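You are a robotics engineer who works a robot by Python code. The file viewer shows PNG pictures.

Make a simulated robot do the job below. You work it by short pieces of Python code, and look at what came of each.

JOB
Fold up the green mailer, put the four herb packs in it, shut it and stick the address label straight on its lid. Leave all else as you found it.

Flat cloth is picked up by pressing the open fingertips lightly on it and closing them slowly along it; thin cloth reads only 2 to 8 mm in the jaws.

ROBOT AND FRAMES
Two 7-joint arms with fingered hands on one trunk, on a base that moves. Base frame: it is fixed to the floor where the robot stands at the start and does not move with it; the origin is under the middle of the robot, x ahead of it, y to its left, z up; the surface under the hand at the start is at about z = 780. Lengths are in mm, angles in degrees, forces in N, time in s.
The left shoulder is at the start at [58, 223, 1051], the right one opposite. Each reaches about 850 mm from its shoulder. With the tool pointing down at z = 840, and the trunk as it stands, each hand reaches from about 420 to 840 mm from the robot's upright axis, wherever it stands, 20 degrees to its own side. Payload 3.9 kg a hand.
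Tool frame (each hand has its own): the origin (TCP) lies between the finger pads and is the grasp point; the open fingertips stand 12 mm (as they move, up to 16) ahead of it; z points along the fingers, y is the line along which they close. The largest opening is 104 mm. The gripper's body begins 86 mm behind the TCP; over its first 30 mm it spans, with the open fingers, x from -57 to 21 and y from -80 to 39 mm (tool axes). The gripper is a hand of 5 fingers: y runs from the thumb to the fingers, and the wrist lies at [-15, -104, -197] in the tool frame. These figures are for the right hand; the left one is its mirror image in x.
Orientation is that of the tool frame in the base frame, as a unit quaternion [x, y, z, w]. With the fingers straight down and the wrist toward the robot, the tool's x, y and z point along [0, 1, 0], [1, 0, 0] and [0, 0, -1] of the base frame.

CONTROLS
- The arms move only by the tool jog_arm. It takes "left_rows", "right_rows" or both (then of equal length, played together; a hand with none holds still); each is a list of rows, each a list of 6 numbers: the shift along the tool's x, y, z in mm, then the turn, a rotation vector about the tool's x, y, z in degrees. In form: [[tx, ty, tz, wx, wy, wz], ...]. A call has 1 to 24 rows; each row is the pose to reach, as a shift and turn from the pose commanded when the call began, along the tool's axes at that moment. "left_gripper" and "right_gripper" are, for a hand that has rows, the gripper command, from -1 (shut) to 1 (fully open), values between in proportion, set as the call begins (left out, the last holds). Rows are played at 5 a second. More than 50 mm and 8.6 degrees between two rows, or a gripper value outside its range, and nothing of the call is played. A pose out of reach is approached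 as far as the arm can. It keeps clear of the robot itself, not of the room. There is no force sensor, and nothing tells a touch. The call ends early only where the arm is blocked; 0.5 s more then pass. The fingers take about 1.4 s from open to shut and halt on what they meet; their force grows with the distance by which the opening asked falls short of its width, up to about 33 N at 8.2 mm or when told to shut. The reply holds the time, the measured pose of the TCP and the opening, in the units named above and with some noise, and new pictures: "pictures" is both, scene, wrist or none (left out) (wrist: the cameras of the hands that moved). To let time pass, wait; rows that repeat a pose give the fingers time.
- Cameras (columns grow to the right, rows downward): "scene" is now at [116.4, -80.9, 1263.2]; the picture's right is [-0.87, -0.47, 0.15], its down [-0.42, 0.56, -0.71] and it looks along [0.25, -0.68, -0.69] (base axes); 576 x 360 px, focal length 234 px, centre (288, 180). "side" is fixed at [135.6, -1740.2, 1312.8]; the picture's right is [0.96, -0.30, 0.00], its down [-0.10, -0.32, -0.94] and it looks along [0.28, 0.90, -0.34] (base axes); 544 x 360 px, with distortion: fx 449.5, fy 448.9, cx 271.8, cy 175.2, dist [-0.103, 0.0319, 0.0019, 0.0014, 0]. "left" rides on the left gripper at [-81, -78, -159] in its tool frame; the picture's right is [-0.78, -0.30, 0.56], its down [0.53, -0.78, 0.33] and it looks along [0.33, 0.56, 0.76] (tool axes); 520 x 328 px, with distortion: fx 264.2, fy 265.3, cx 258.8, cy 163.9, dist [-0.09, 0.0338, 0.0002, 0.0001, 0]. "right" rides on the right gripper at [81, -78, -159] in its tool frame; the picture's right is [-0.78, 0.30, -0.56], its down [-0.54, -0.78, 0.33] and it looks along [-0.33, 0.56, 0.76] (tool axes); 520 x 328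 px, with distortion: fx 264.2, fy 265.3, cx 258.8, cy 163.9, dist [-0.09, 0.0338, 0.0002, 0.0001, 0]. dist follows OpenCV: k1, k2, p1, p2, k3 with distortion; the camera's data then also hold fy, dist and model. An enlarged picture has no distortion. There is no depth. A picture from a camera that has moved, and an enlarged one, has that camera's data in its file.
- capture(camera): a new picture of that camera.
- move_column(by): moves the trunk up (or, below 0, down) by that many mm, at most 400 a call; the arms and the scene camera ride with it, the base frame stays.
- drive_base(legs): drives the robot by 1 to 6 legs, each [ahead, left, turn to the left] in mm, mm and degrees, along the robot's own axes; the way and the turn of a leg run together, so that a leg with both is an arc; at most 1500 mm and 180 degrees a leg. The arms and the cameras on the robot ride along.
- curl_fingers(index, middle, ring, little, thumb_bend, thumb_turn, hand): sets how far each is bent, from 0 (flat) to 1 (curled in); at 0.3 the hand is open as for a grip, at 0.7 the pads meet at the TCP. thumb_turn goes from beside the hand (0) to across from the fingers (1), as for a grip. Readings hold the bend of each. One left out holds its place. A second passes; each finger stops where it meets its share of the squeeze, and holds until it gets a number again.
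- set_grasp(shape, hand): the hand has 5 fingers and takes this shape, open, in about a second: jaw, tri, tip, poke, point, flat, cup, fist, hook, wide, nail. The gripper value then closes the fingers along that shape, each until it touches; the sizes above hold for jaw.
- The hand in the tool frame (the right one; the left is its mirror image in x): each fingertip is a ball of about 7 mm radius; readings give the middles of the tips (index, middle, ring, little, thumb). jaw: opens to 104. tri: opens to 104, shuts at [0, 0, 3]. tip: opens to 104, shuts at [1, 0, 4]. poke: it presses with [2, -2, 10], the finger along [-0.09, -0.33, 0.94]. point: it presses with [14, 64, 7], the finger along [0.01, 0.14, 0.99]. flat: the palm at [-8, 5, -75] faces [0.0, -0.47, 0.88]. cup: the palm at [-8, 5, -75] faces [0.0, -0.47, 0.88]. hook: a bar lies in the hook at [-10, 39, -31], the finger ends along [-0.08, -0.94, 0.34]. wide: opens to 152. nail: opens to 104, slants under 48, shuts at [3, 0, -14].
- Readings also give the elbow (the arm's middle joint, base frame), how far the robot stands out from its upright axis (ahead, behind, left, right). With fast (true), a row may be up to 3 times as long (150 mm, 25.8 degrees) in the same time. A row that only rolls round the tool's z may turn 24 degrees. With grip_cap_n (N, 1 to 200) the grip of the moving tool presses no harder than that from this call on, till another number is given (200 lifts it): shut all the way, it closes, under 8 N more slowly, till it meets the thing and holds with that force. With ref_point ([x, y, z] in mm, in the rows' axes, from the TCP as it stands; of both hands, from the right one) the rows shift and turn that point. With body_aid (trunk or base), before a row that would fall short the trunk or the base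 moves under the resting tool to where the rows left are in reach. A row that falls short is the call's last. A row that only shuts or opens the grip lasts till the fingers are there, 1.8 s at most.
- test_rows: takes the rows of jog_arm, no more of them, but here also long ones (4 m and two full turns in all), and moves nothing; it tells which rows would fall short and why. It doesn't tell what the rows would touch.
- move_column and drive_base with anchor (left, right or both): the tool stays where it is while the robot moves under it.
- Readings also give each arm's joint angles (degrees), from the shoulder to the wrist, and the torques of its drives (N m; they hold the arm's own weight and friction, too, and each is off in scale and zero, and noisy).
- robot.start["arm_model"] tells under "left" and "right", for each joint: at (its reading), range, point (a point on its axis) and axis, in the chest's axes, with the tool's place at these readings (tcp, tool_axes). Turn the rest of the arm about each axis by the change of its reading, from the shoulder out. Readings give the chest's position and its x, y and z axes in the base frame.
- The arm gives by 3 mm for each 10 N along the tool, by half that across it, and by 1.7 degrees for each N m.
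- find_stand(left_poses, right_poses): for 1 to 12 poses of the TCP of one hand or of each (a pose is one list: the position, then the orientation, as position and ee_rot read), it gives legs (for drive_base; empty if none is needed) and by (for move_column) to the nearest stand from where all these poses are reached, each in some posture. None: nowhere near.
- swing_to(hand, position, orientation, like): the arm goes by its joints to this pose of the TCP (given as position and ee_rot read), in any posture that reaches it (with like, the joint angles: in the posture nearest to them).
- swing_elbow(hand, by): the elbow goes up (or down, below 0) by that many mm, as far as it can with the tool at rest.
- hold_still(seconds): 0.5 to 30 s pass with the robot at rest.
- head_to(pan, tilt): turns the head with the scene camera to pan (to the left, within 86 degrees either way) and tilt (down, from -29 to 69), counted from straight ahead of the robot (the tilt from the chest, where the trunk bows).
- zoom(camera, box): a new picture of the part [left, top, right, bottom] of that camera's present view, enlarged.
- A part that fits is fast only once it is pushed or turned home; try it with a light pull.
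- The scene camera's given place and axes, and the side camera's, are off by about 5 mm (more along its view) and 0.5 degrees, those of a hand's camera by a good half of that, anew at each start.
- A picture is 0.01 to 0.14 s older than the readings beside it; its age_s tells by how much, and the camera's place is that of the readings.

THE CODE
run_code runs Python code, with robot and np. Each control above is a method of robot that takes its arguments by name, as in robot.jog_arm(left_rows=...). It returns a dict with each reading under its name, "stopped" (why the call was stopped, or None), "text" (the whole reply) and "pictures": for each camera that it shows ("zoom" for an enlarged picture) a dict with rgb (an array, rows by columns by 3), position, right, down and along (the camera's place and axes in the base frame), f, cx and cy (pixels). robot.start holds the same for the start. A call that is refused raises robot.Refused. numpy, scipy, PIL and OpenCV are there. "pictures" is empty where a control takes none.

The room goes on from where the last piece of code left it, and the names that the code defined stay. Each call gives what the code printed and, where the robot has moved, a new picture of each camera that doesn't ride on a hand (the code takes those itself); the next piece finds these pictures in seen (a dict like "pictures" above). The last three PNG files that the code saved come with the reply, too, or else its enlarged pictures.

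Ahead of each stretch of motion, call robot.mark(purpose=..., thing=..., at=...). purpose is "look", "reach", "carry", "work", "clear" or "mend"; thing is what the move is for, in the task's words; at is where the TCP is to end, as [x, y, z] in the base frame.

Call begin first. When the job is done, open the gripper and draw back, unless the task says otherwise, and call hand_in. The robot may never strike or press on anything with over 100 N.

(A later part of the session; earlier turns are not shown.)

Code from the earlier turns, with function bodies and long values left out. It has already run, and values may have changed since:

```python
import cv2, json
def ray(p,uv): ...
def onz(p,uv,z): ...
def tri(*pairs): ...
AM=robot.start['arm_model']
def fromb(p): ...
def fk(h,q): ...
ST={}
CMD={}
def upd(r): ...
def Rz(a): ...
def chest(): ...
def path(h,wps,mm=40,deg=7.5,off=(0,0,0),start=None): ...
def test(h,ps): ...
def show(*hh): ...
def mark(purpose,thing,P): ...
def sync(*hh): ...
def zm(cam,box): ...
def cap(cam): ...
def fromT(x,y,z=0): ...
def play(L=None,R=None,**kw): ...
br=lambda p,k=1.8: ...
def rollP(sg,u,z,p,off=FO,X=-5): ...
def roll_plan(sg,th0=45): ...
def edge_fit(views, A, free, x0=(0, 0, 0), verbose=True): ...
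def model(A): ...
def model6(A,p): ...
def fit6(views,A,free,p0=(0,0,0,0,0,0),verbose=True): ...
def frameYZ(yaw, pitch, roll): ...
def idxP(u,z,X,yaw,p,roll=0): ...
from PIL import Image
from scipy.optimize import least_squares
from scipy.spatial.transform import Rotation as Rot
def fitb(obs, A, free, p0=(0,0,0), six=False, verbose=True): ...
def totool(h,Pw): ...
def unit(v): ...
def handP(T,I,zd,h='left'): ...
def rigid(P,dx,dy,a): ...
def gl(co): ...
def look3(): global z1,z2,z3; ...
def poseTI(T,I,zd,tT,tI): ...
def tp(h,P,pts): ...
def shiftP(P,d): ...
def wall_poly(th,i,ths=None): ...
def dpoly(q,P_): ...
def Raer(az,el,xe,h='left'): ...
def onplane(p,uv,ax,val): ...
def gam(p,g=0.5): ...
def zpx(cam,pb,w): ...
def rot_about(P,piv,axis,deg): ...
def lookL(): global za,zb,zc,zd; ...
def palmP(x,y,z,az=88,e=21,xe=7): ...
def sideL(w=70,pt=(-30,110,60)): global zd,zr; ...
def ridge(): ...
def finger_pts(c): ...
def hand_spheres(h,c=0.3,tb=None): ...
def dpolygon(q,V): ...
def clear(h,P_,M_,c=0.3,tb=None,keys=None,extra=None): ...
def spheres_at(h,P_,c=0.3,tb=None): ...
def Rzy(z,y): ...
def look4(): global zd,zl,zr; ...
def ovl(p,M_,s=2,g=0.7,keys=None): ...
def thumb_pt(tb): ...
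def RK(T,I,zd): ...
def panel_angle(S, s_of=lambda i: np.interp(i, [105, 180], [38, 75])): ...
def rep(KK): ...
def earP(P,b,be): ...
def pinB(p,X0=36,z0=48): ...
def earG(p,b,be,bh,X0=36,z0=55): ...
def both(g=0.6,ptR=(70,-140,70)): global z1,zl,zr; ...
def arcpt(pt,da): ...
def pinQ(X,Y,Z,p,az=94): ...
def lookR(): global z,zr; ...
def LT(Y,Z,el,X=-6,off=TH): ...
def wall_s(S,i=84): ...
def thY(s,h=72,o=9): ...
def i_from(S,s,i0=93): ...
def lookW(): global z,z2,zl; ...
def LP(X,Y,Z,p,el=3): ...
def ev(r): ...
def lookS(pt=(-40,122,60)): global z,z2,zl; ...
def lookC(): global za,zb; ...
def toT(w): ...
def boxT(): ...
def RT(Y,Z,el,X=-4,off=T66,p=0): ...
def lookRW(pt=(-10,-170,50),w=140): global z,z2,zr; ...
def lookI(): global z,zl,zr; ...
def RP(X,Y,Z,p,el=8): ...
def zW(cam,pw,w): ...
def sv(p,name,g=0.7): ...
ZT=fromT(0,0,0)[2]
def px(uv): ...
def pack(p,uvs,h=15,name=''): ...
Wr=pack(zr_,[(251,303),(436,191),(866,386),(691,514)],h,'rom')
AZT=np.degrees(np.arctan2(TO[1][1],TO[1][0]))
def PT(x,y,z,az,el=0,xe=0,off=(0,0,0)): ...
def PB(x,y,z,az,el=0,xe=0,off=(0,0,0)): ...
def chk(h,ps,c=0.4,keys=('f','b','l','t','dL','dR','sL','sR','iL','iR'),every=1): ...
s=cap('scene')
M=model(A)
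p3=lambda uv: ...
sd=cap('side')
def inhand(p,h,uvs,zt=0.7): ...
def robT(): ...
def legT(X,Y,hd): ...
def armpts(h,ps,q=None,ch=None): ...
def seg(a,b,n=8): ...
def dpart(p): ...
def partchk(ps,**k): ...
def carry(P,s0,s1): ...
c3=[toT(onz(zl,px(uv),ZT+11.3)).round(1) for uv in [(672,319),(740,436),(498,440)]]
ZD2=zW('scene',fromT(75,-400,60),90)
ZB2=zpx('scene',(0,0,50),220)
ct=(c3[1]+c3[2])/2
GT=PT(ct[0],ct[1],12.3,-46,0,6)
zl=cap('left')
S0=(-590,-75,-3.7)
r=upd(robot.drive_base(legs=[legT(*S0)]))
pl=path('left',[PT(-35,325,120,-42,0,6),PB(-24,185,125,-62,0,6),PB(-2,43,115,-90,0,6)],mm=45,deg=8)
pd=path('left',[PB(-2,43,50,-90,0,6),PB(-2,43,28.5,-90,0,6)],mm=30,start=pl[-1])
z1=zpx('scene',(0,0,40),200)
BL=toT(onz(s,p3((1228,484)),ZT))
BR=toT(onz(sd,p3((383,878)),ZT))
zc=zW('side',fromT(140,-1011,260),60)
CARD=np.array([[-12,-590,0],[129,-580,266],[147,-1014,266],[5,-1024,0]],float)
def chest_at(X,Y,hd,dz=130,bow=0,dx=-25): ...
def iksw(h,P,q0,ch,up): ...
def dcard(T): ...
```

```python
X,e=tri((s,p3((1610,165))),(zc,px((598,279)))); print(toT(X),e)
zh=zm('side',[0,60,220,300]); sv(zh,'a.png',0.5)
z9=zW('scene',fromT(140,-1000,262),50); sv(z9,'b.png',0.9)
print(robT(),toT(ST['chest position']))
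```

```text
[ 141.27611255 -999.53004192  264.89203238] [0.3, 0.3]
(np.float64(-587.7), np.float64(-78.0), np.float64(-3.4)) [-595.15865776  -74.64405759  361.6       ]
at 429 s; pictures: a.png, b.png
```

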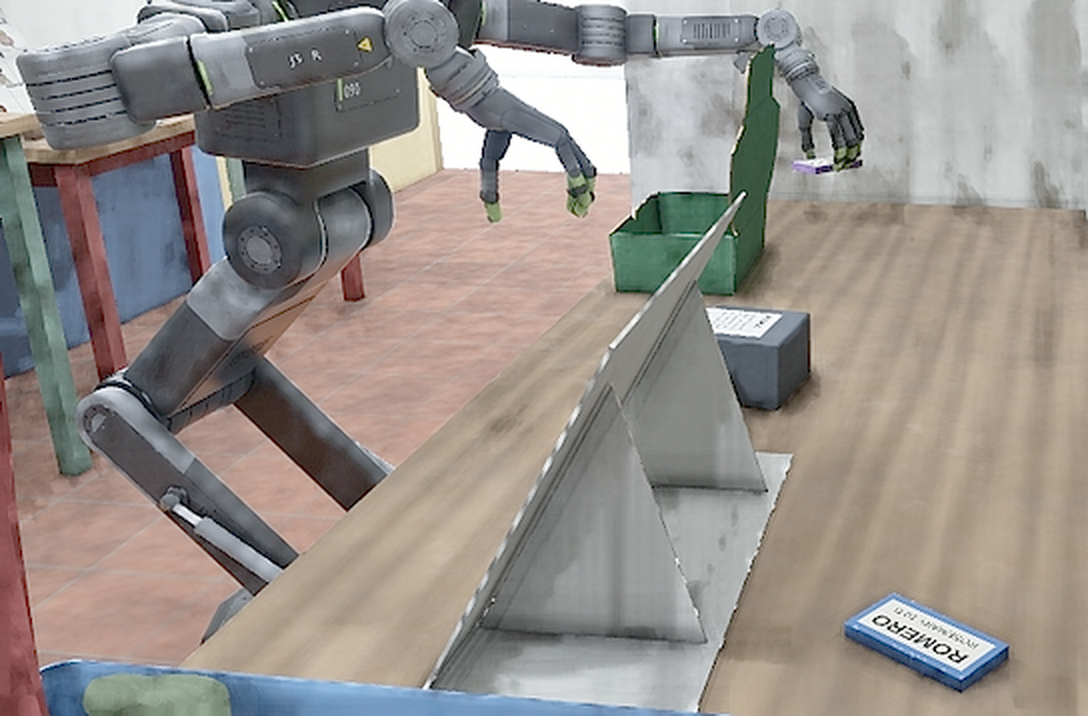

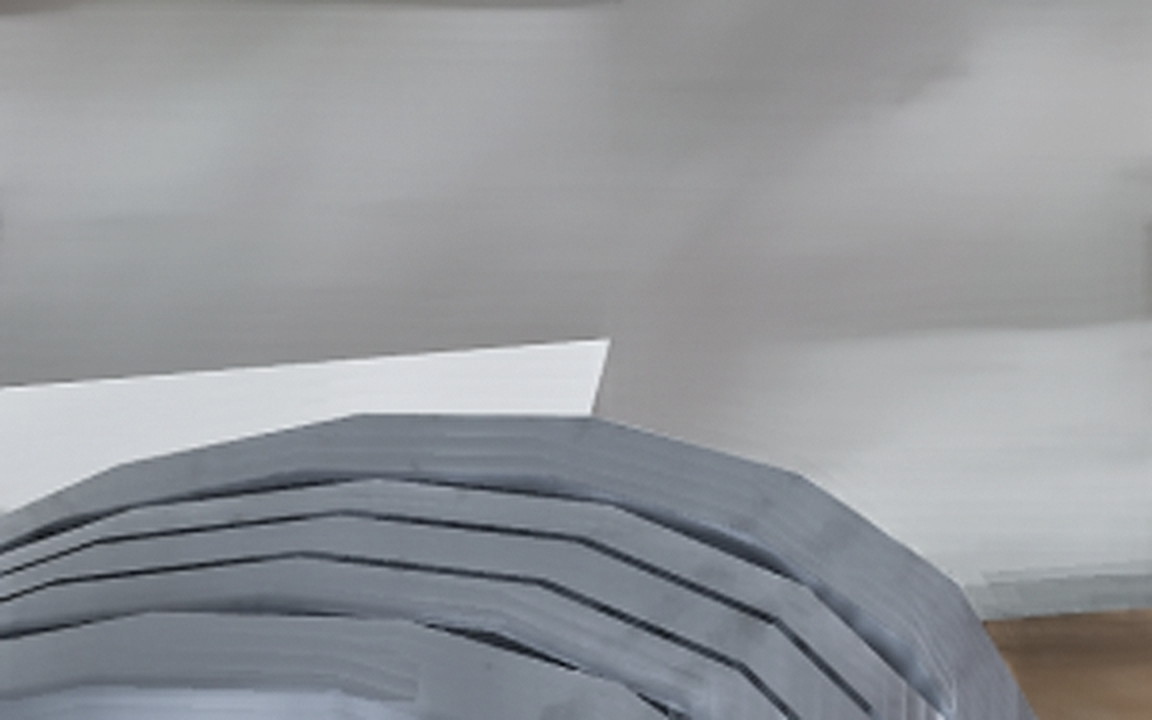

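```python
def onrob(p,uv,lat):
    X,Y,hd=robT(); o,d=ray(p,px(uv)); oT=toT(o); dT=toT(o+d)-oT; Q=Rz(-hd); o2=Q@(oT-np.array([X,Y,0])); d2=Q@dT
    return (o2+d2*(lat-o2[1])/d2[1]).round()
for lat in (110,125,140):
    print(lat,'near cap',onrob(zh,(258,248),-lat),'far sil',onrob(zh,(394,208),lat-15),'knee',onrob(zh,(95,418),-lat-20),'thigh edge',onrob(zh,(283,296),-lat+30),onrob(zh,(160,425),-lat+30),'far',onrob(zh,(335,272),lat-30),onrob(zh,(262,355),lat-30))
print('chest corners',onrob(zh,(305,165),-150),onrob(zh,(418,122),150),onrob(zh,(200,148),-150))
CARD=np.array([[-18,-590,0],[129,-580,265],[143,-1000,265],[-6,-1003,0]],float)
res=[]
for dz,bow,dx in [(0,3.8,-8),(65,1,-18),(130,0,-25)]:
  for (X,Y,hd) in [(-300,-700,20),(-300,-700,35),(-330,-730,35),(-330,-730,50),(-370,-780,45),(-400,-830,45),(-280,-680,45)]:
    G=PT(331,-893,12.5,57,0,5); o=[]
    for up in (0,25):
        q,e,T=iksw('right',G,np.array([40,50,-65,60,100,-40,-50.]),chest_at(X,Y,hd,dz,bow,dx),up); o.append((round(dcard(T)),round(e),T[3].round().tolist()))
    print(dz,(X,Y,hd),'leg',round(np.hypot(X+166,Y+985)),q.round(),o)
```

```text
110 near cap [ -35. -110.   73.] far sil [46. 95. 83.] knee [-331. -130. -190.] thigh edge [-31. -80.  -3.] [-269.  -80. -217.] far [-56.  80. -17.] [-204.   80. -161.]
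125 near cap [ -24. -125.   78.] far sil [ 37. 110.  79.] knee [-316. -145. -183.] thigh edge [-20. -95.   2.] [-256.  -95. -210.] far [-66.  95. -22.] [-215.   95. -167.]
140 near cap [ -12. -140.   83.] far sil [ 27. 125.  75.] knee [-301. -160. -175.] thigh edge [  -9. -110.    8.] [-242. -110. -202.] far [-76. 110. -27.] [-227.  110. -173.]
chest corners [  82. -150.  199.] [ 69. 150. 201.] [ -65. -150.  214.]
0 (-300, -700, 20) leg 315 [  93.   63. -119.   73.  136.  -36.  -53.] [(66, 0, [32.0, -1119.0, 280.0]), (65, 0, [56.0, -1107.0, 349.0])]
0 (-300, -700, 35) leg 315 [ 120.   87. -147.   85.  132.  -33.  -52.] [(69, 0, [34.0, -1123.0, 279.0]), (71, 0, [64.0, -1113.0, 358.0])]
0 (-330, -730, 35) leg 303 [  96.   81. -123.   78.  134.  -34.  -51.] [(71, 0, [37.0, -1128.0, 279.0]), (71, 0, [63.0, -1116.0, 353.0])]
0 (-330, -730, 50) leg 303 [  89.  105. -115.   85.  133.  -34.  -54.] [(64, 0, [31.0, -1116.0, 279.0]), (67, 0, [61.0, -1106.0, 358.0])]
0 (-370, -780, 45) leg 289 [  93.   87. -120.   75.  134.  -34.  -49.] [(74, 0, [39.0, -1133.0, 280.0]), (73, 0, [63.0, -1120.0, 351.0])]
0 (-400, -830, 45) leg 281 [  88.   78. -114.   68.  135.  -34.  -47.] [(78, 0, [43.0, -1140.0, 280.0]), (74, 0, [63.0, -1126.0, 344.0])]
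0 (-280, -680, 45) leg 326 [  87.  108. -115.   91.  132.  -34.  -57.] [(58, 0, [26.0, -1105.0, 278.0]), (65, 0, [61.0, -1099.0, 363.0])]
65 (-300, -700, 20) leg 315 [  75.   57. -109.   62.  141.  -35.  -62.] [(52, 0, [33.0, -1094.0, 312.0]), (60, 0, [59.0, -1086.0, 368.0])]
65 (-300, -700, 35) leg 315 [ 46.  80. -80.  75. 135. -31. -60.] [(59, 0, [38.0, -1107.0, 311.0]), (71, 0, [72.0, -1099.0, 379.0])]
65 (-330, -730, 35) leg 303 [ 62.  74. -95.  68. 138. -32. -59.] [(59, 0, [38.0, -1108.0, 311.0]), (69, 0, [68.0, -1099.0, 373.0])]
65 (-330, -730, 50) leg 303 [ 107.   97. -147.   77.  151.  -27.  -71.] [(56, 0, [36.0, -1102.0, 311.0]), (77, 1, [86.0, -1085.0, 403.0])]
65 (-370, -780, 45) leg 289 [ 45.  79. -77.  66. 138. -32. -58.] [(62, 0, [41.0, -1113.0, 312.0]), (70, 0, [68.0, -1103.0, 371.0])]
65 (-400, -830, 45) leg 281 [ 62.  70. -94.  56. 140. -33. -56.] [(64, 0, [42.0, -1116.0, 312.0]), (68, 0, [64.0, -1105.0, 363.0])]
65 (-280, -680, 45) leg 326 [ 113.  105. -147.   83.  133.  -31.  -63.] [(67, 3, [64.0, -1095.0, 375.0]), (70, 0, [73.0, -1091.0, 384.0])]
130 (-300, -700, 20) leg 315 [  63.   48. -102.   47.  148.  -36.  -74.] [(38, 0, [37.0, -1057.0, 344.0]), (54, 0, [60.0, -1051.0, 383.0])]
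130 (-300, -700, 35) leg 315 [ 37.  71. -75.  63. 142. -30. -71.] [(49, 0, [43.0, -1081.0, 343.0]), (70, 0, [77.0, -1076.0, 397.0])]
130 (-330, -730, 35) leg 303 [ 48.  65. -86.  55. 145. -32. -70.] [(48, 0, [42.0, -1078.0, 343.0]), (65, 0, [70.0, -1071.0, 390.0])]
130 (-330, -730, 50) leg 303 [-21.  74. -15.  65. 141. -30. -71.] [(48, 0, [42.0, -1079.0, 343.0]), (70, 0, [78.0, -1075.0, 398.0])]
130 (-370, -780, 45) leg 289 [ 38.  68. -74.  52. 146. -32. -69.] [(50, 0, [43.0, -1082.0, 344.0]), (64, 0, [69.0, -1074.0, 388.0])]
130 (-400, -830, 45) leg 281 [ 50.  59. -87.  39. 149. -35. -69.] [(46, 0, [41.0, -1074.0, 344.0]), (56, 0, [59.0, -1067.0, 377.0])]
130 (-280, -680, 45) leg 326 [-34.  73.  -3.  72. 138. -30. -72.] [(45, 0, [40.0, -1074.0, 342.0]), (73, 0, [82.0, -1074.0, 403.0])]
at 429 s; pictures: none, as the robot has not moved
```

```python
try:
    zz=zm('side',[0,60,40,360]); sv(zz,'a.png',0.6)
except Exception as e: print(e)
for (X,Y,hd) in [(-340,-700,33),(-360,-710,35),(-380,-730,35),(-400,-750,40)]:
    G=PT(331,-893,12.5,57,0,5); o=[]
    for up in (-20,0,25):
        q,e,T=iksw('right',G,np.array([40,60,-65,70,100,-40,-40.]),chest_at(X,Y,hd,0,3.8,-8),up); o.append((round(dcard(T)),round(e),T[3].round().tolist()))
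    print((X,Y,hd),'leg',round(np.hypot(X+166,Y+985)),q.round(),o)
print('green leg',toT(onz(zh,px((75,472)),0)),'red',toT(onz(zh,px((115,385)),0)),[toT(onz(zh,px((35,700)),z)) for z in (0,300,600)])
print('crate',[toT(onz(sd,p3(uv),ZT+100)).round() for uv in [(10,850),(770,925)]])
```

```text
(-340, -700, 33) leg 334 [  91.   78. -117.   72.  138.  -38.  -57.] [(50, 0, [11.0, -1085.0, 225.0]), (55, 0, [25.0, -1099.0, 280.0]), (55, 0, [48.0, -1089.0, 348.0])]
(-360, -710, 35) leg 337 [  88.   78. -114.   68.  140.  -39.  -59.] [(47, 0, [10.0, -1080.0, 228.0]), (52, 0, [22.0, -1092.0, 280.0]), (50, 0, [44.0, -1083.0, 344.0])]
(-380, -730, 35) leg 333 [  87.   73. -112.   62.  141.  -41.  -58.] [(46, 0, [10.0, -1079.0, 232.0]), (50, 0, [22.0, -1090.0, 280.0]), (48, 0, [41.0, -1080.0, 339.0])]
(-400, -750, 40) leg 332 [  83.   76. -109.   60.  142.  -41.  -59.] [(45, 0, [10.0, -1078.0, 234.0]), (49, 0, [21.0, -1089.0, 280.0]), (47, 0, [39.0, -1079.0, 337.0])]
green leg [-1824.23321358   750.27010822  -780.8       ] red [-2110.3311986   1273.57958695  -780.8       ] [array([-1253.71962944,   -76.64448998,  -780.8       ]), array([-877.11986698, -449.44514599, -480.8       ]), array([-500.52010452, -822.245802  , -180.8       ])]
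crate [array([ -164., -1140.,   100.]), array([  286., -1133.,   100.])]
at 429 s; pictures: a.png
```

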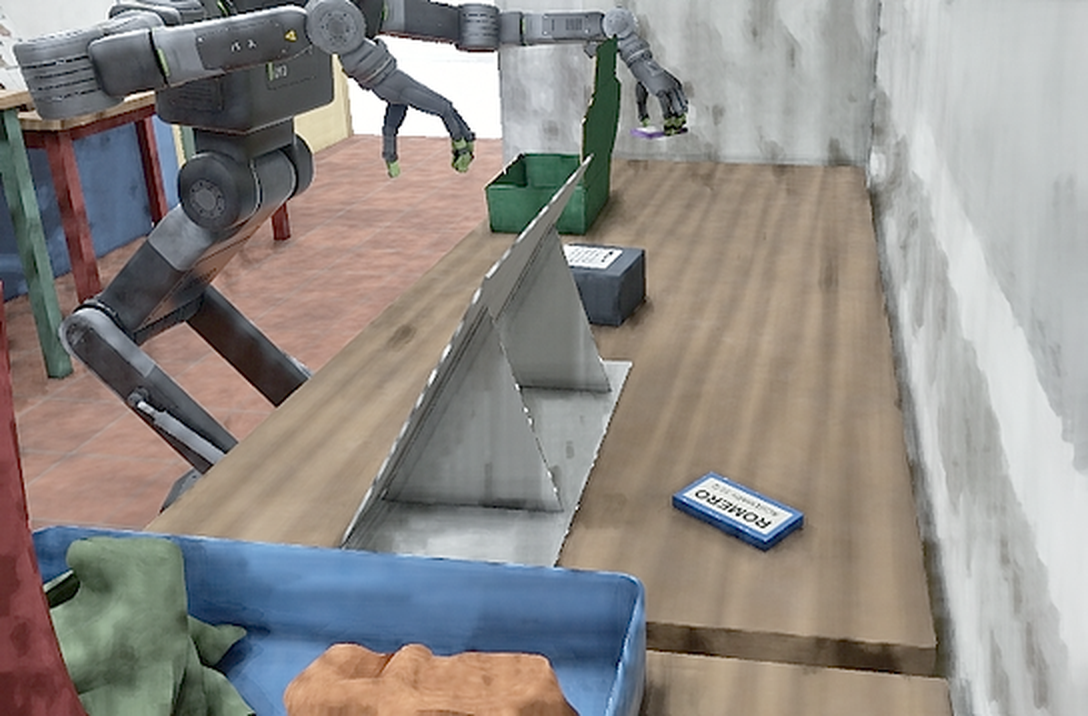

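```python
S0=robT(); S2=(-305,-695,35)
PR=carry(PT(335,-893,318,57,0,5),S2,S0); print(toT(PR[0]),np.degrees(np.arctan2(*(Rz(-AZT)@PR[1])[1::-1,1])))
pr=path('right',[PR],mm=25,deg=4)
o=armpts('right',pr); print(o[-1][0].round(),o[-1][1],o[-1][2].round())
r=test('right',pr)
mark('carry','tomillo pack',pd[-1])
r=play(L=pl+pd,R=pr)
show()
zl=cap('left'); sv(zl,'b.png'); z1=zpx('scene',(0,0,40),200); sv(z1,'c.png')
```

```text
[-209.12344781 -630.70588393  318.        ] 18.600000000000005
[ 94.  87. -62.  81. 106. -87. -23.] 0.0011970877381173681 [[-566. -228.  360.]
 [-570. -297.  360.]
 [-571. -395.  360.]
 [-556. -625.  371.]
 [-476. -661.  416.]
 [-298. -694.  513.]
 [-268. -680.  469.]]
right every row is in reach
right fingertips at the last pose, as now bent (base frame): [[96.0, -506.0, 1095.0], [94.0, -523.0, 1095.0], [92.0, -539.0, 1097.0], [92.0, -556.0, 1108.0], [9.0, -501.0, 1095.0]]
left tcp [-4.  44.1 29.3] meas-cmd [-2.   1.1  0.8] rot [ 0.2 -0.   0. ] gap 50.2 q [ 59.  52. -65.  94.  96. -60. -56.] elbow [-246.  340.  248.]
   tips [[-10.2, 12.9, 24.5], [7.3, 12.1, 26.6], [23.4, 13.3, 31.9], [36.8, 16.3, 45.9], [-3.3, 78.4, 27.5]] bend [0.51, 0.51, 0.52, 0.56, 0.52, 1.0]
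right tcp [-146.  -673.1  317.5] meas-cmd [-3.8  0.2 -0.5] rot [ 0.1 -0.4  0.2] gap 70.8 q [ 91.  88. -58.  82. 106. -87. -22.] elbow [-489. -658.  368.]
   tips [[-107.2, -655.3, 314.4], [-101.3, -670.4, 313.5], [-96.6, -686.8, 315.7], [-90.2, -701.6, 326.2], [-189.3, -686.2, 314.9]] bend [0.43, 0.43, 0.43, 0.42, 0.42, 0.99]
at 433 s; pictures: scene, side, b.png, c.png
```

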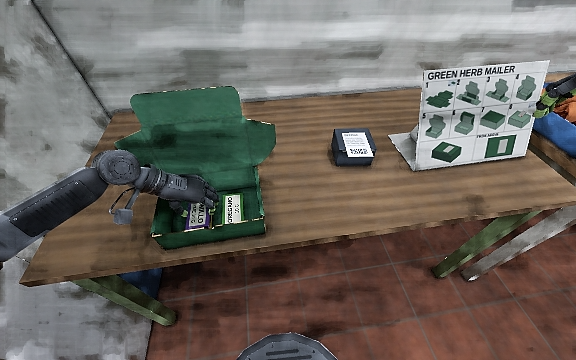

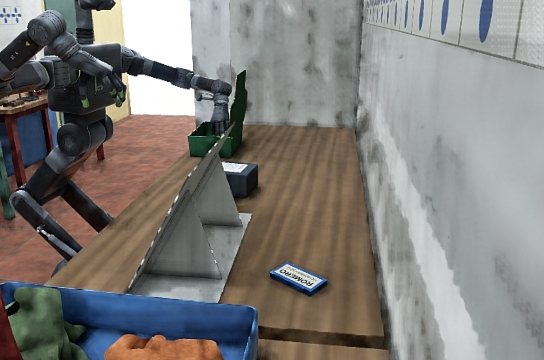

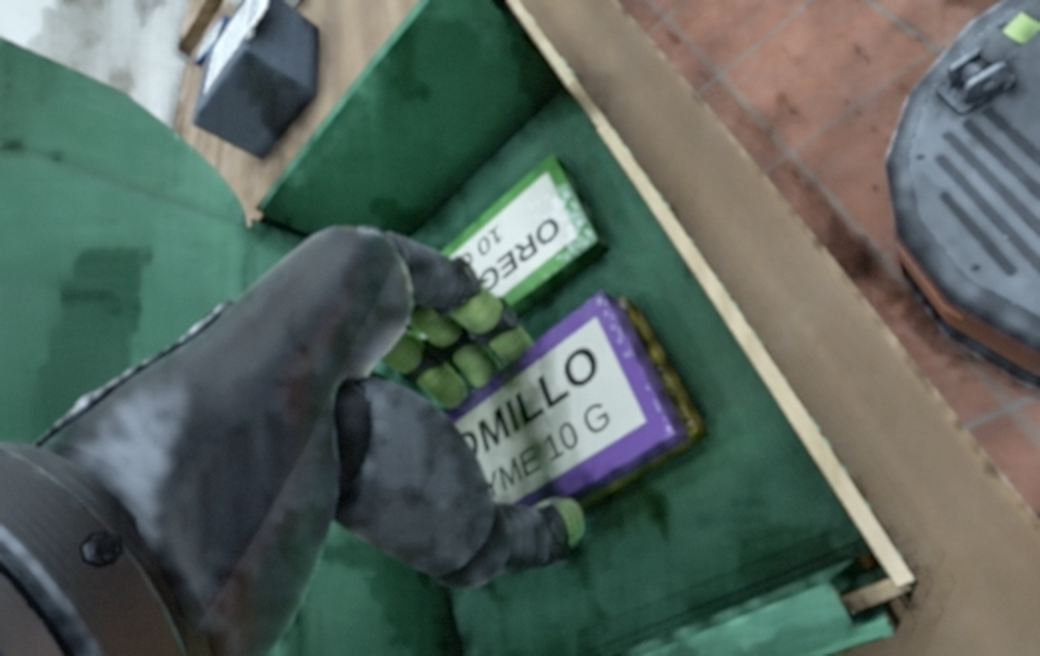

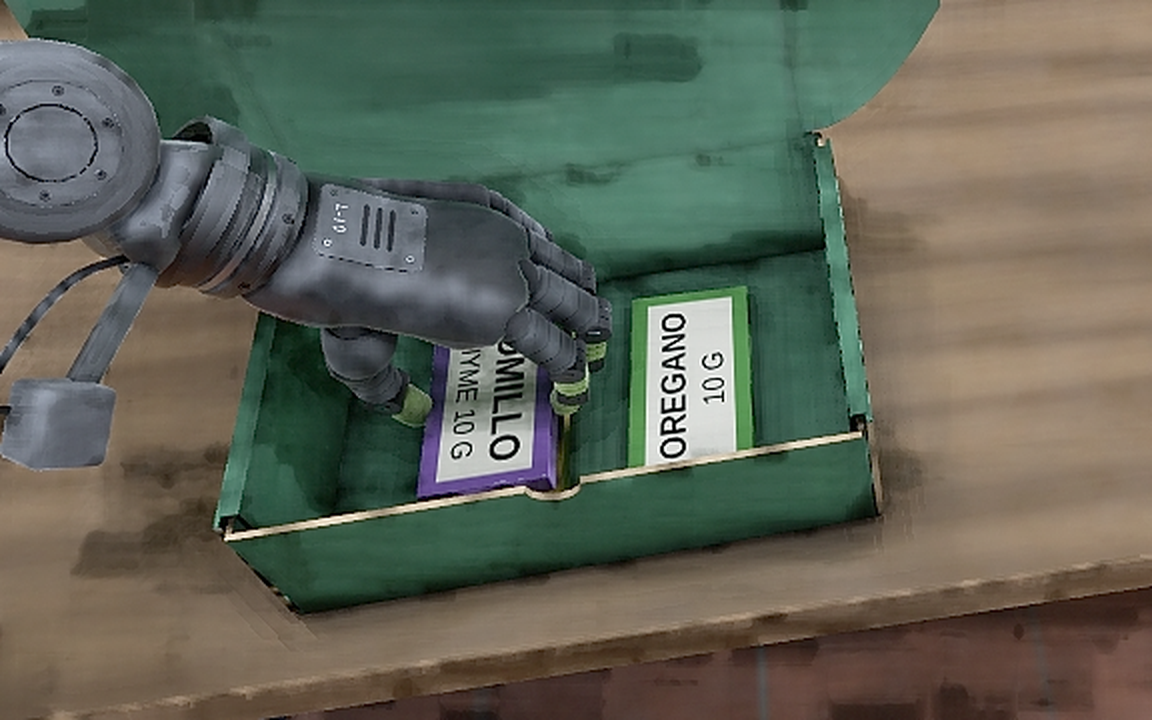

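```python
S0=robT(); S2=(-300,-698,22)
P0=CMD['left']
pl=[P0,P0]+path('left',[PB(-3,43,50,-90,0,6),PB(-10,43,125,-88,0,6),PB(-85,10,150,-75,0,6)],mm=40,deg=8)
chk('left',pl,0.42); o=partchk(pl); print(o[-1][0].round())
def arcposes(S0,S1,n=12):
    lg=legT(*S1); out=[]; x,y,h=S0
    for i in range(n*10):
        d=Rz(h+lg[2]/(20*n))[:2,:2]@np.array(lg[:2])/(10*n); x+=d[0]; y+=d[1]; h+=lg[2]/(10*n)
        if i%10==9: out.append((x,y,h))
    return out
ap=arcposes(S0,S2); print(np.round(ap[-1]))
chk('left',[carry(pl[-1],S0,S) for S in ap],0.42)
for S in ap[::2]+ap[-1:]:
    Pl=carry(pl[-1],S0,S); Pr=carry(CMD['right'],S0,S); sp=spheres_at('right',Pr,0.42); T=np.array([toT(fromb(p[:3])) for p in sp])
    print(np.round(S),'L',toT(Pl[0]).round(),'R',toT(Pr[0]).round(),'card',round((dpolygon(T,CARD)-sp[:,3]).min()),'leg',round(np.hypot(S[0]+166,S[1]+985)))
```

```text
[(139, 0), (139, 0), (136, 0), (130, 0), (126, 0), (118, 0), (112, 0), (109, 0)]
[ 68.  60. -62. 124.  84. -64. -11.]
[-300. -698.   22.]
[-575. -134.   -1.] L [-171.   13.  150.] R [-176. -672.  318.] card 242 leg 944
[-542. -244.    3.] L [-150.  -67.  150.] R [-105. -751.  318.] card 181 leg 831
[-502. -352.    7.] L [-124. -146.  150.] R [ -28. -825.  318.] card 116 leg 717
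[-453. -456.   11.] L [ -92. -223.  150.] R [  54. -893.  318.] card 53 leg 602
[-397. -556.   16.] L [ -54. -297.  150.] R [ 141. -955.  318.] card 52 leg 487
[-334. -652.   20.] L [ -11. -368.  150.] R [  232. -1010.   318.] card 78 leg 373
[-300. -698.   22.] L [  13. -403.  150.] R [  279. -1035.   318.] card 126 leg 317
at 433 s; pictures: none, as the robot has not moved
```

```python
mark('clear','tomillo pack',pl[-1])
r=play(L=pl,lg=0.38)
mark('reach','romero pack',PT(331,-893,12,57))
r=upd(robot.drive_base(legs=[legT(*S2)])); sync('left','right'); print(r['stopped'],robT(),toT(CMD['left'][0]),toT(CMD['right'][0]),toT(ST['right_elbow']))
zr=cap('right'); sv(zr,'a.png')
zz=zm('side',[0,0,544,360]); sv(zz,'b.png',0.6)
```

```text
None (np.float64(-301.3), np.float64(-681.2), np.float64(22.6)) [   7.74991423 -383.89415675  151.5       ] [  278.90189496 -1015.09682099   320.7       ] [  -30.06989791 -1168.67556696   367.2       ]
at 440 s; pictures: scene, side, a.png, b.png
```

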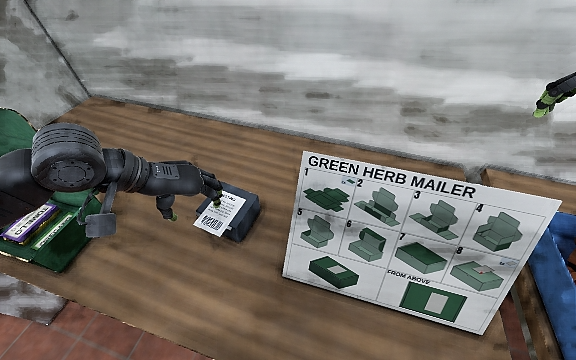

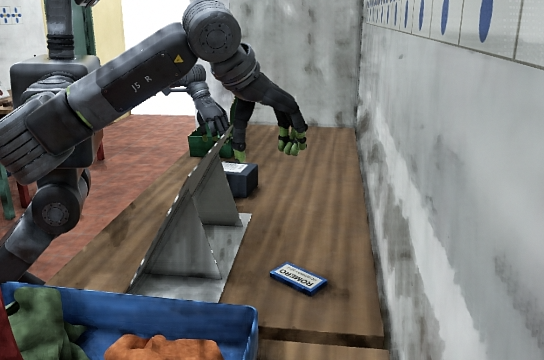

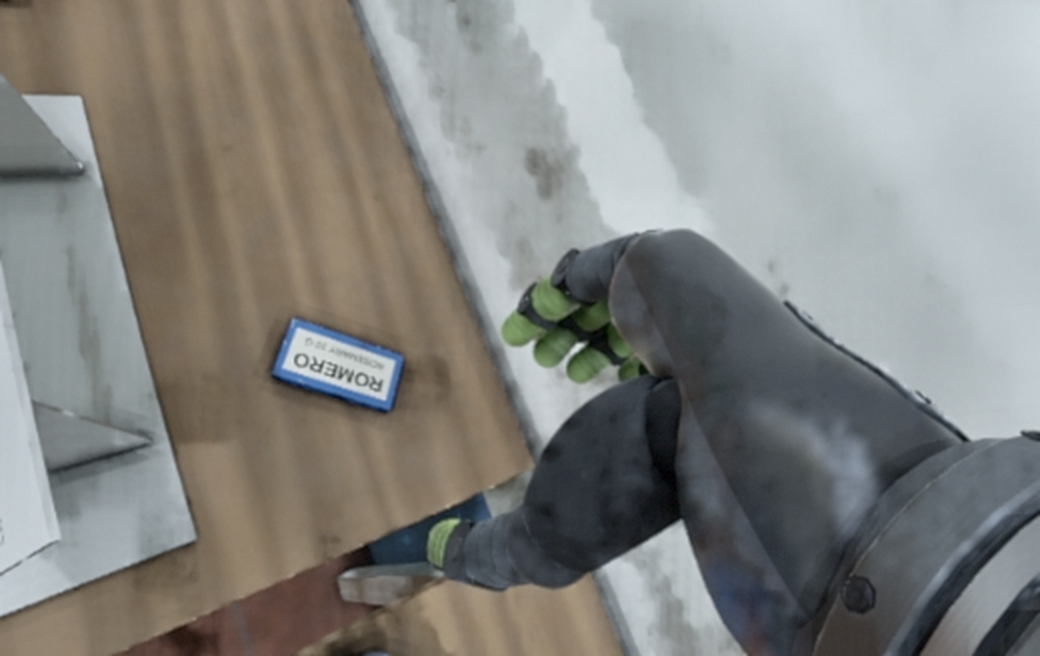

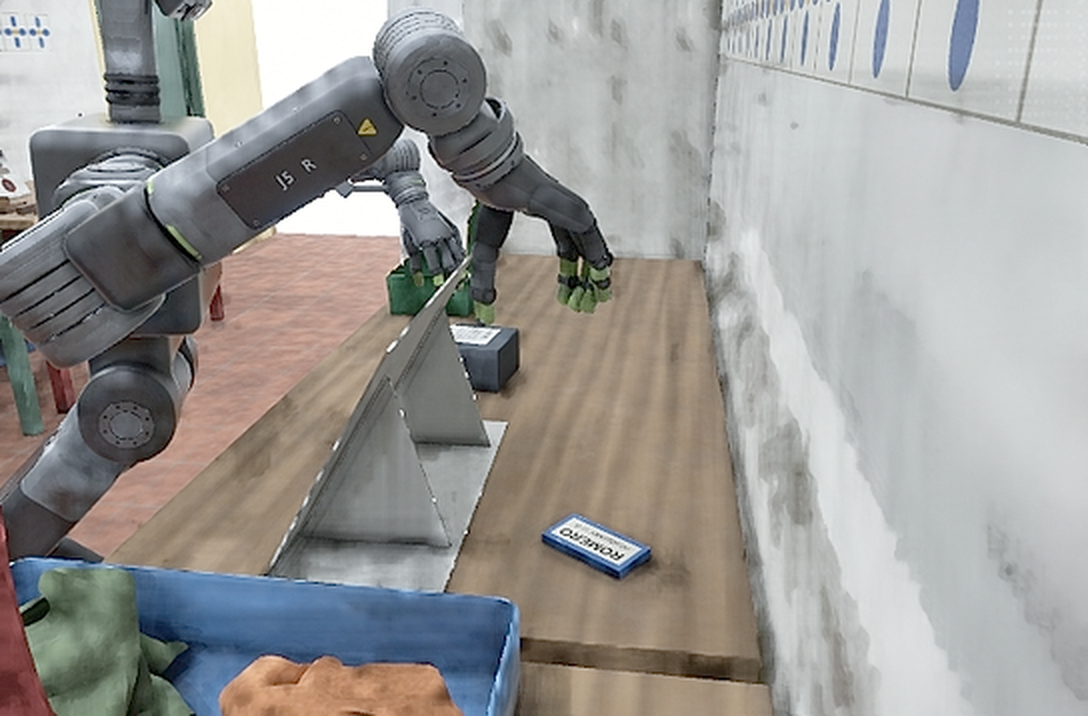

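```python
Wr2=pack(zr,[(293,318),(404,353),(387,410),(272,374)],11.3,'rom')
zcard=zm('scene',[280,215,540,340]); sv(zcard,'a.png',1.0)
zcard2=zm('scene',[385,262,530,335]); sv(zcard2,'b.png',1.0)
ct=toT(Wr2.mean(0))[:2]*0.5+toT(Wr.mean(0))[:2]*0.5
for sh,xe in ((0,5),(12,6),(15,8)):
    g=ct+sh*np.array([np.cos(np.radians(-33)),np.sin(np.radians(-33))])
    pr=path('right',[PT(g[0],g[1]-20,230,55,0,xe),PT(g[0],g[1],90,57,0,xe),PT(g[0],g[1],12.5,57,0,xe)],mm=40)
    o=armpts('right',pr); print(sh,xe,[round(dcard(T)) for q,e,T in o],o[-1][0].round(),round(o[-1][1]),o[-1][2][3].round())
    print([round((dpolygon(np.array([toT(fromb(p[:3])) for p in sp]),CARD)-sp[:,3]).min()) for sp in [spheres_at('right',P,0.38) for P in pr]])
```

```text
rom T centre [ 329.5 -889.4   11.3] sides [110.2  62.1 107.4  57.8] long axis az(T) -32.3 short -124.2 box [ 385.9 -952.9   11.3]
0 5 [208, 186, 163, 141, 123, 105, 87, 71, 61, 60] [ 60.  69. -71.  74. 112. -47. -44.] 0 [   32. -1110.   291.]
[114, 122, 136, 135, 106, 81, 64, 57, 66, 84]
12 6 [208, 185, 162, 139, 124, 107, 90, 75, 65, 63] [ 60.  67. -69.  70. 114. -50. -47.] 0 [   37. -1103.   286.]
[117, 127, 144, 142, 115, 92, 76, 69, 77, 94]
15 8 [207, 184, 161, 138, 123, 107, 91, 76, 67, 64] [ 60.  66. -68.  66. 115. -53. -48.] 0 [   41. -1097.   282.]
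[118, 129, 146, 149, 122, 99, 83, 77, 83, 100]
at 440 s; pictures: a.png, b.png
```

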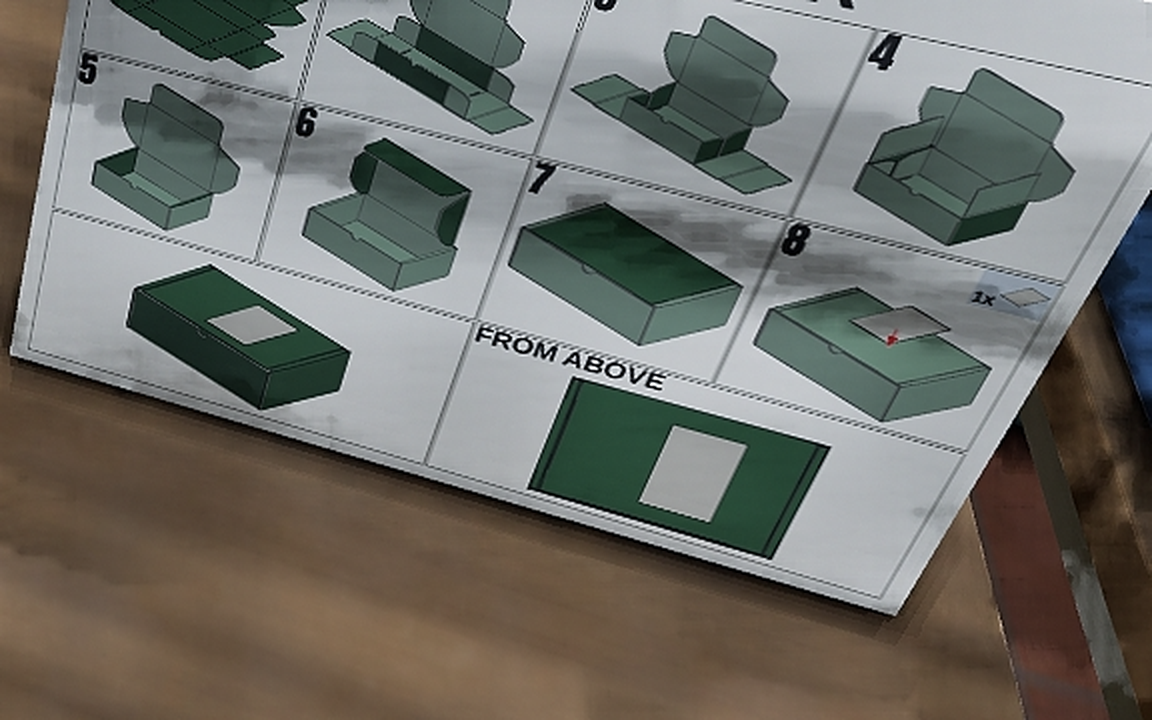

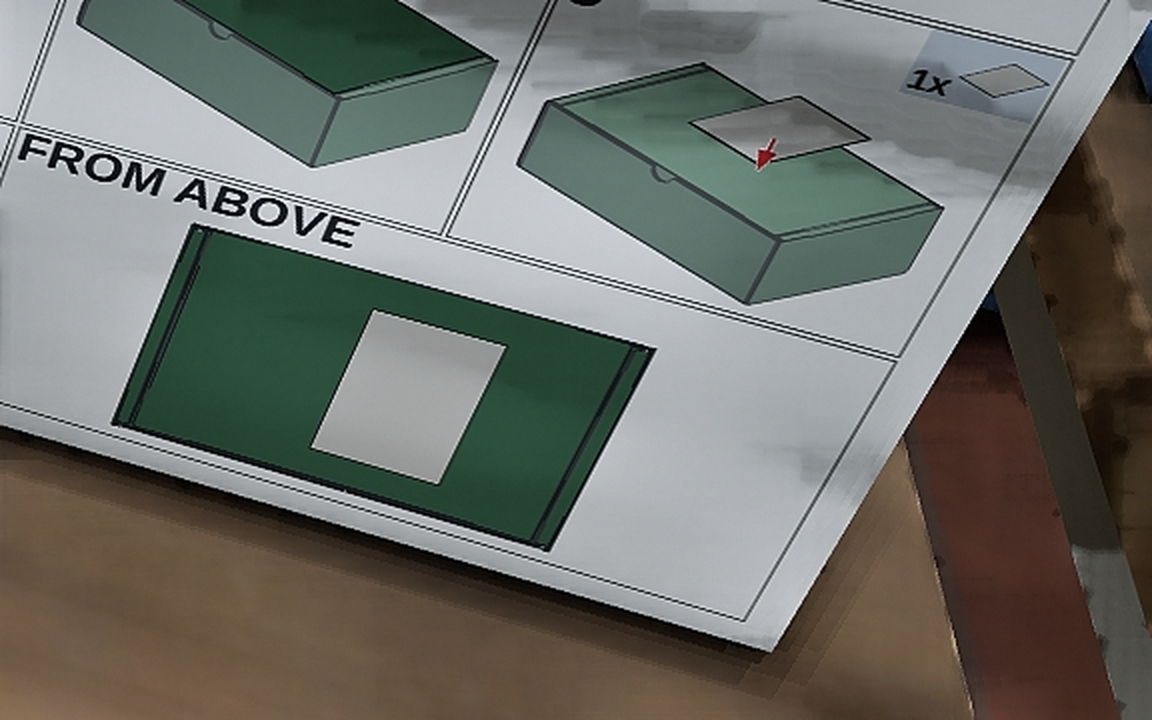

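```python
Hh=cv2.getPerspectiveTransform(np.float32([(192,225),(655,349),(549,550),(112,423)]),np.float32([(83,129.5),(83,-129.5),(-83,-129.5),(-83,129.5)]))
LC=cv2.perspectiveTransform(np.float32([[(373,309),(507,346),(439,485),(310,447)]]),Hh)[0]; print(LC.round(1),LC.mean(0))
sh,xe=12,6; g=ct+sh*np.array([np.cos(np.radians(-33)),np.sin(np.radians(-33))])
pr=path('right',[PT(g[0],g[1]-20,230,55,0,xe),PT(g[0],g[1],85,57,0,xe)],mm=40)
mark('reach','romero pack',PT(g[0],g[1],12,57))
r=play(R=pr,rg=0.62)
def armnow(h):
    c,C=chest(); return np.array([toT(c+C@x) for x in fk(h,ST[h+'_joint angles'])[2]])
T=armnow('right'); print(T.round(),dcard(T)); show('right')
zr=cap('right'); sv(zr,'a.png'); zz=zW('side',fromT(200,-1000,200),330); sv(zz,'b.png',0.7)
```

```text
[[ 57.7  17.2]
 [ 57.2 -58. ]
 [-58.  -58.2]
 [-57.3  17.3]] [ -0.09843063 -20.422825  ]
[[ -214.  -812.   360.]
 [ -188.  -876.   360.]
 [ -126.  -951.   346.]
 [   33. -1114.   311.]
 [  129. -1091.   299.]
 [  314. -1003.   280.]
 [  328.  -973.   237.]] 72.94730117003202
right tcp [ 398.1 -963.8   82.6] meas-cmd [ 1.8 -1.9 -2.4] rot [-0.3  0.2  0.1] gap 82.5 q [ 66.  71. -67.  75. 110. -57. -39.] elbow [   83. -1168.   310.]
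   tips [[420.9, -919.4, 79.0], [434.6, -928.8, 77.9], [450.0, -938.0, 79.7], [463.8, -948.2, 92.7], [368.4, -1004.6, 80.0]] bend [0.38, 0.38, 0.37, 0.38, 0.38, 0.98]
at 442 s; pictures: scene, side, a.png, b.png
```

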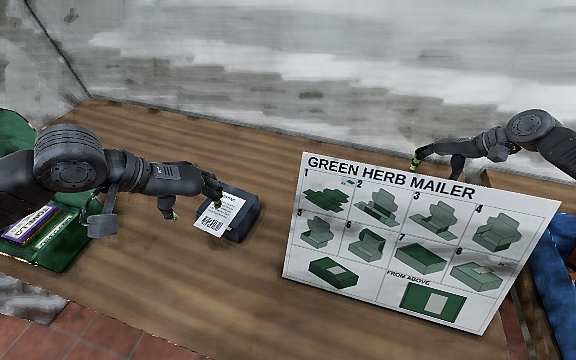

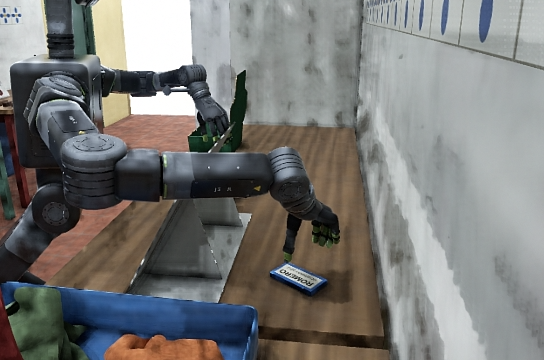

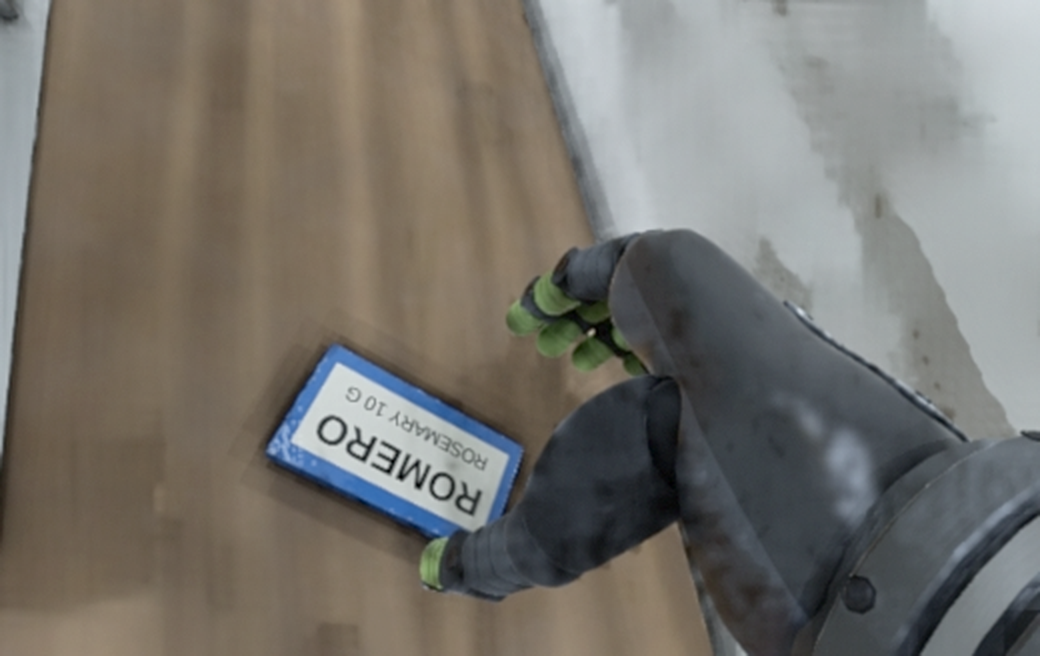

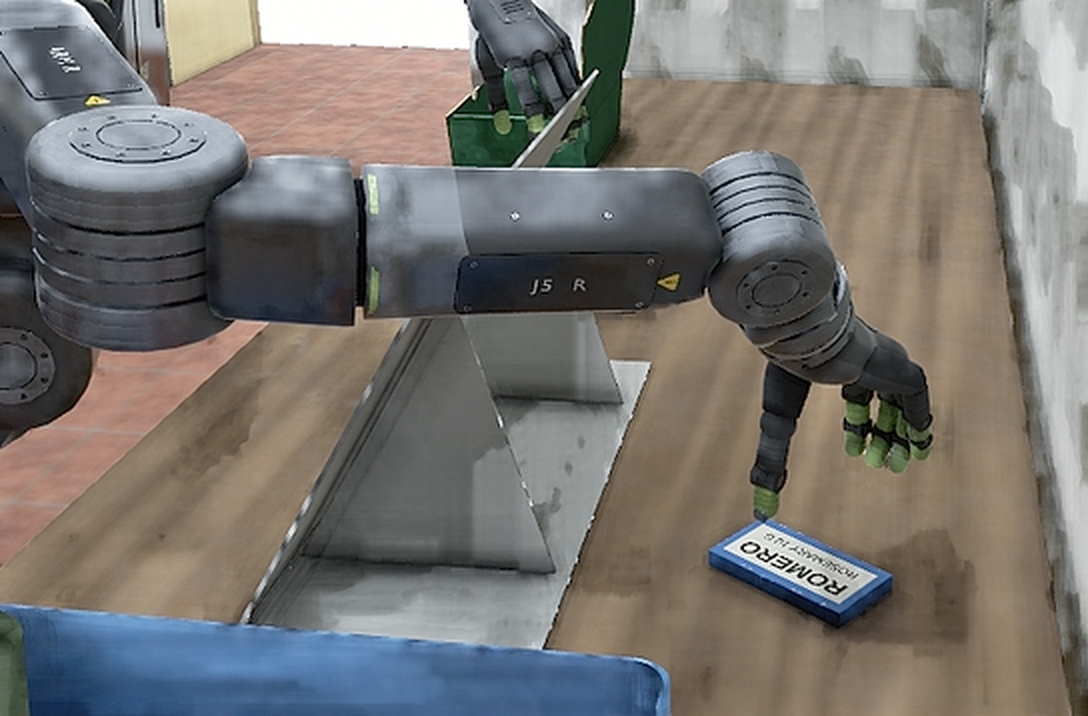

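```python
c3=[toT(onz(zr,px(uv),ZT+11.3)).round(1) for uv in [(335,343),(266,450),(524,448)]]; ct=((c3[1]+c3[2])/2)[:2]; print(c3,ct)
g=ct+sh*np.array([np.cos(np.radians(-33)),np.sin(np.radians(-33))]); print(g)
G=PT(g[0],g[1],13.8,57,0,5)
pr=path('right',[PT(g[0],g[1],28,57,0,5),G],mm=25)
o=armpts('right',pr); print([round(dcard(T)) for q,e,T in o])
assert min(dcard(T) for q,e,T in o)>55
r=play(R=pr)
show('right'); print(dcard(armnow('right')))
r=play(R=[G]*2,rg=-0.2,grip_cap_n=12)
show('right')
mark('carry','romero pack',PT(g[0],g[1],90,57))
r=play(R=path('right',[PT(g[0],g[1],28,57,0,5),PT(g[0],g[1],90,57,0,5)],mm=30))
show('right'); zr=cap('right'); sv(zr,'a.png')
```

```text
[array([ 300.5, -838. ,   11.3]), array([ 268. , -885.3,   11.3]), array([ 391.3, -898. ,   11.3])] [ 329.65 -891.65]
[ 339.71404682 -898.18566842]
[68, 65, 63, 63]
right tcp [ 396.9 -964.7   12.5] meas-cmd [ 1.2 -2.6 -1.3] rot [ 0.1  0.1 -0.2] gap 82.5 q [ 58.  68. -67.  72. 112. -50. -45.] elbow [   81. -1160.   284.]
   tips [[419.9, -920.4, 9.1], [433.6, -930.0, 8.2], [448.9, -939.2, 10.3], [462.5, -949.4, 23.6], [367.0, -1005.4, 9.6]] bend [0.38, 0.38, 0.37, 0.38, 0.38, 0.98]
63.68201298733741
right tcp [ 396.8 -964.4   12.4] meas-cmd [ 1.1 -2.3 -1.4] rot [ 0.2  0.2 -0.1] gap 51.8 q [ 58.  68. -67.  72. 112. -50. -45.] elbow [   81. -1160.   284.]
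   tips [[410.7, -935.1, 8.9], [423.9, -944.8, 7.3], [436.8, -953.5, 10.1], [449.8, -965.0, 20.8], [376.4, -992.6, 8.9]] bend [0.51, 0.51, 0.51, 0.55, 0.49, 1.0]
right tcp [ 397.5 -964.3   89.4] meas-cmd [ 1.7 -2.1 -0.6] rot [ 0.1  0.1 -0.2] gap 50.8 q [ 68.  72. -68.  77. 109. -57. -38.] elbow [   81. -1172.   313.]
   tips [[411.4, -934.9, 85.9], [424.6, -944.7, 84.3], [437.5, -953.3, 87.1], [449.7, -966.5, 97.2], [376.3, -993.5, 86.3]] bend [0.51, 0.51, 0.52, 0.56, 0.49, 1.0]
at 447 s; pictures: scene, side, a.png
```

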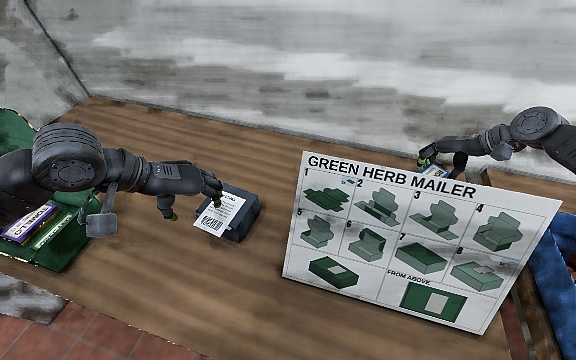

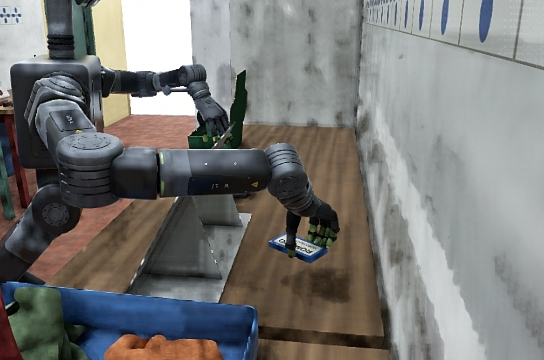

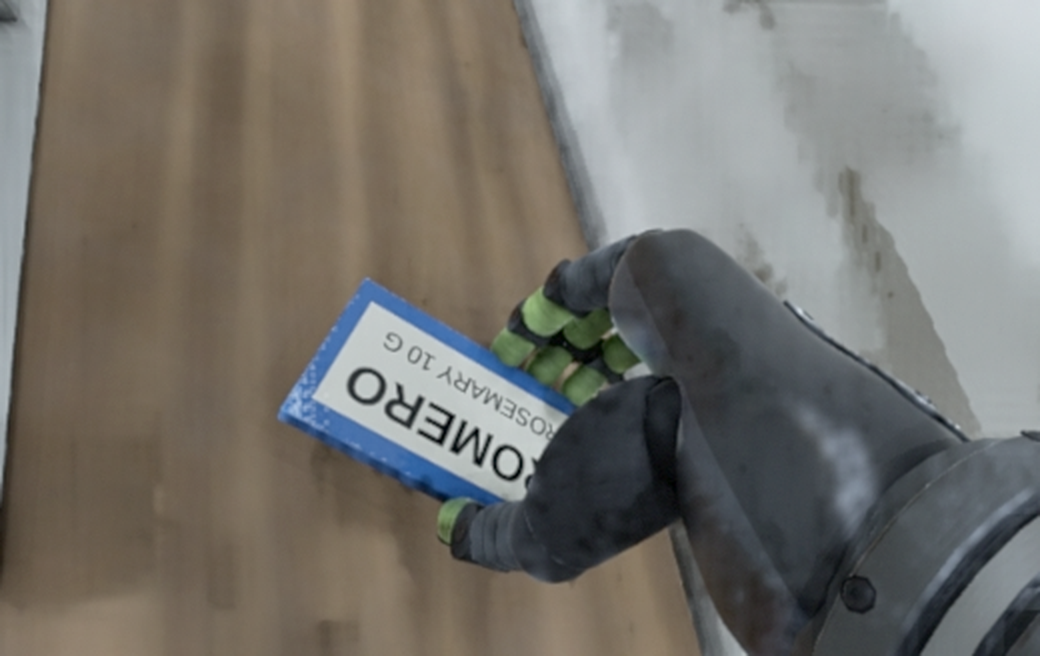

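```python
print(inhand(zr,'right',[(366,277),(278,414)],zt=5))
pr=path('right',[PT(g[0],g[1]-10,220,57,0,5),PT(g[0]-15,g[1],320,60,0,5)],mm=45)
o=armpts('right',pr); print([round(dcard(T)) for q,e,T in o],o[-1][0].round())
S2=robT(); S0=(-597,-68,-3.5)
ap=arcposes(S2,S0); chk('left',[carry(CMD['left'],S2,S) for S in ap],0.42)
for S in ap[::2]+ap[-1:]:
    Pl=carry(CMD['left'],S2,S); Pr=carry(pr[-1],S2,S); sp=spheres_at('right',Pr,0.5); T=np.array([toT(fromb(p[:3])) for p in sp])
    print(np.round(S),'L',toT(Pl[0]).round(),'R',toT(Pr[0]).round(),'card',round((dpolygon(T,CARD)-sp[:,3]).min()))
mark('carry','romero pack',PB(8,-43,28,90))
r=play(R=pr)
r=upd(robot.drive_base(legs=[legT(*S0)])); sync('left','right'); print(r['stopped'],robT(),toT(CMD['left'][0]),toT(CMD['right'][0]),toT(ST['left_elbow']))
show()
z1=zpx('scene',(0,0,40),200); Image.fromarray(ovl(z1,M,keys=['f','b','l','sL','sR','dL','dR'])).save('c.png')
zr=cap('right'); sv(zr,'a.png')
```

```text
[array([67.8, 24.7,  5. ]), array([ 68.5, -32.9,   5. ])]
[93, 113, 132, 144, 154, 162] [ 95.  69. -60.  74. 105. -89. -27.]
[-336. -636.   20.] L [ -16. -351.  152.] R [ 281. -877.  320.] card 126
[-401. -542.   16.] L [ -60. -281.  152.] R [ 196. -828.  320.] card 57
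[-458. -443.   12.] L [ -99. -209.  152.] R [ 115. -774.  320.] card 44
[-508. -339.    7.] L [-132. -134.  152.] R [  39. -713.  320.] card 65
[-550. -233.    3.] L [-159.  -56.  152.] R [ -33. -647.  320.] card 122
[-583. -124.   -1.] L [-180.   23.  152.] R [ -99. -576.  320.] card 179
[-597.  -68.   -4.] L [-189.   63.  152.] R [-130. -538.  320.] card 208
None (np.float64(-590.8), np.float64(-76.0), np.float64(-3.7)) [-186.25893057   58.06322597  151.8       ] [-125.27225987 -545.98299411  319.4       ] [-372.52101787  415.57839325  292.3       ]
left tcp [-92.4  14.  151.8] meas-cmd [0. 0. 0.] rot [0. 0. 0.] gap 72.2 q [ 69.  61. -62. 125.  84. -64. -11.] elbow [-264.  379.  292.]
   tips [[-86.1, -29.5, 147.4], [-70.6, -25.2, 149.2], [-54.7, -20.5, 154.2], [-42.6, -18.3, 169.5], [-104.3, 56.7, 149.1]] bend [0.43, 0.42, 0.42, 0.43, 0.42, 0.99]
right tcp [ -55.1 -592.   319.4] meas-cmd [0. 0. 0.] rot [0. 0. 0.] gap 50.6 q [ 94.  68. -59.  73. 104. -90. -27.] elbow [-394. -638.  366.]
   tips [[-32.9, -569.8, 316.4], [-22.4, -584.6, 314.4], [-13.2, -599.6, 316.2], [-7.9, -614.4, 327.3], [-86.0, -610.6, 316.3]] bend [0.51, 0.51, 0.51, 0.56, 0.49, 1.0]
at 452 s; pictures: scene, side, c.png, a.png
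```

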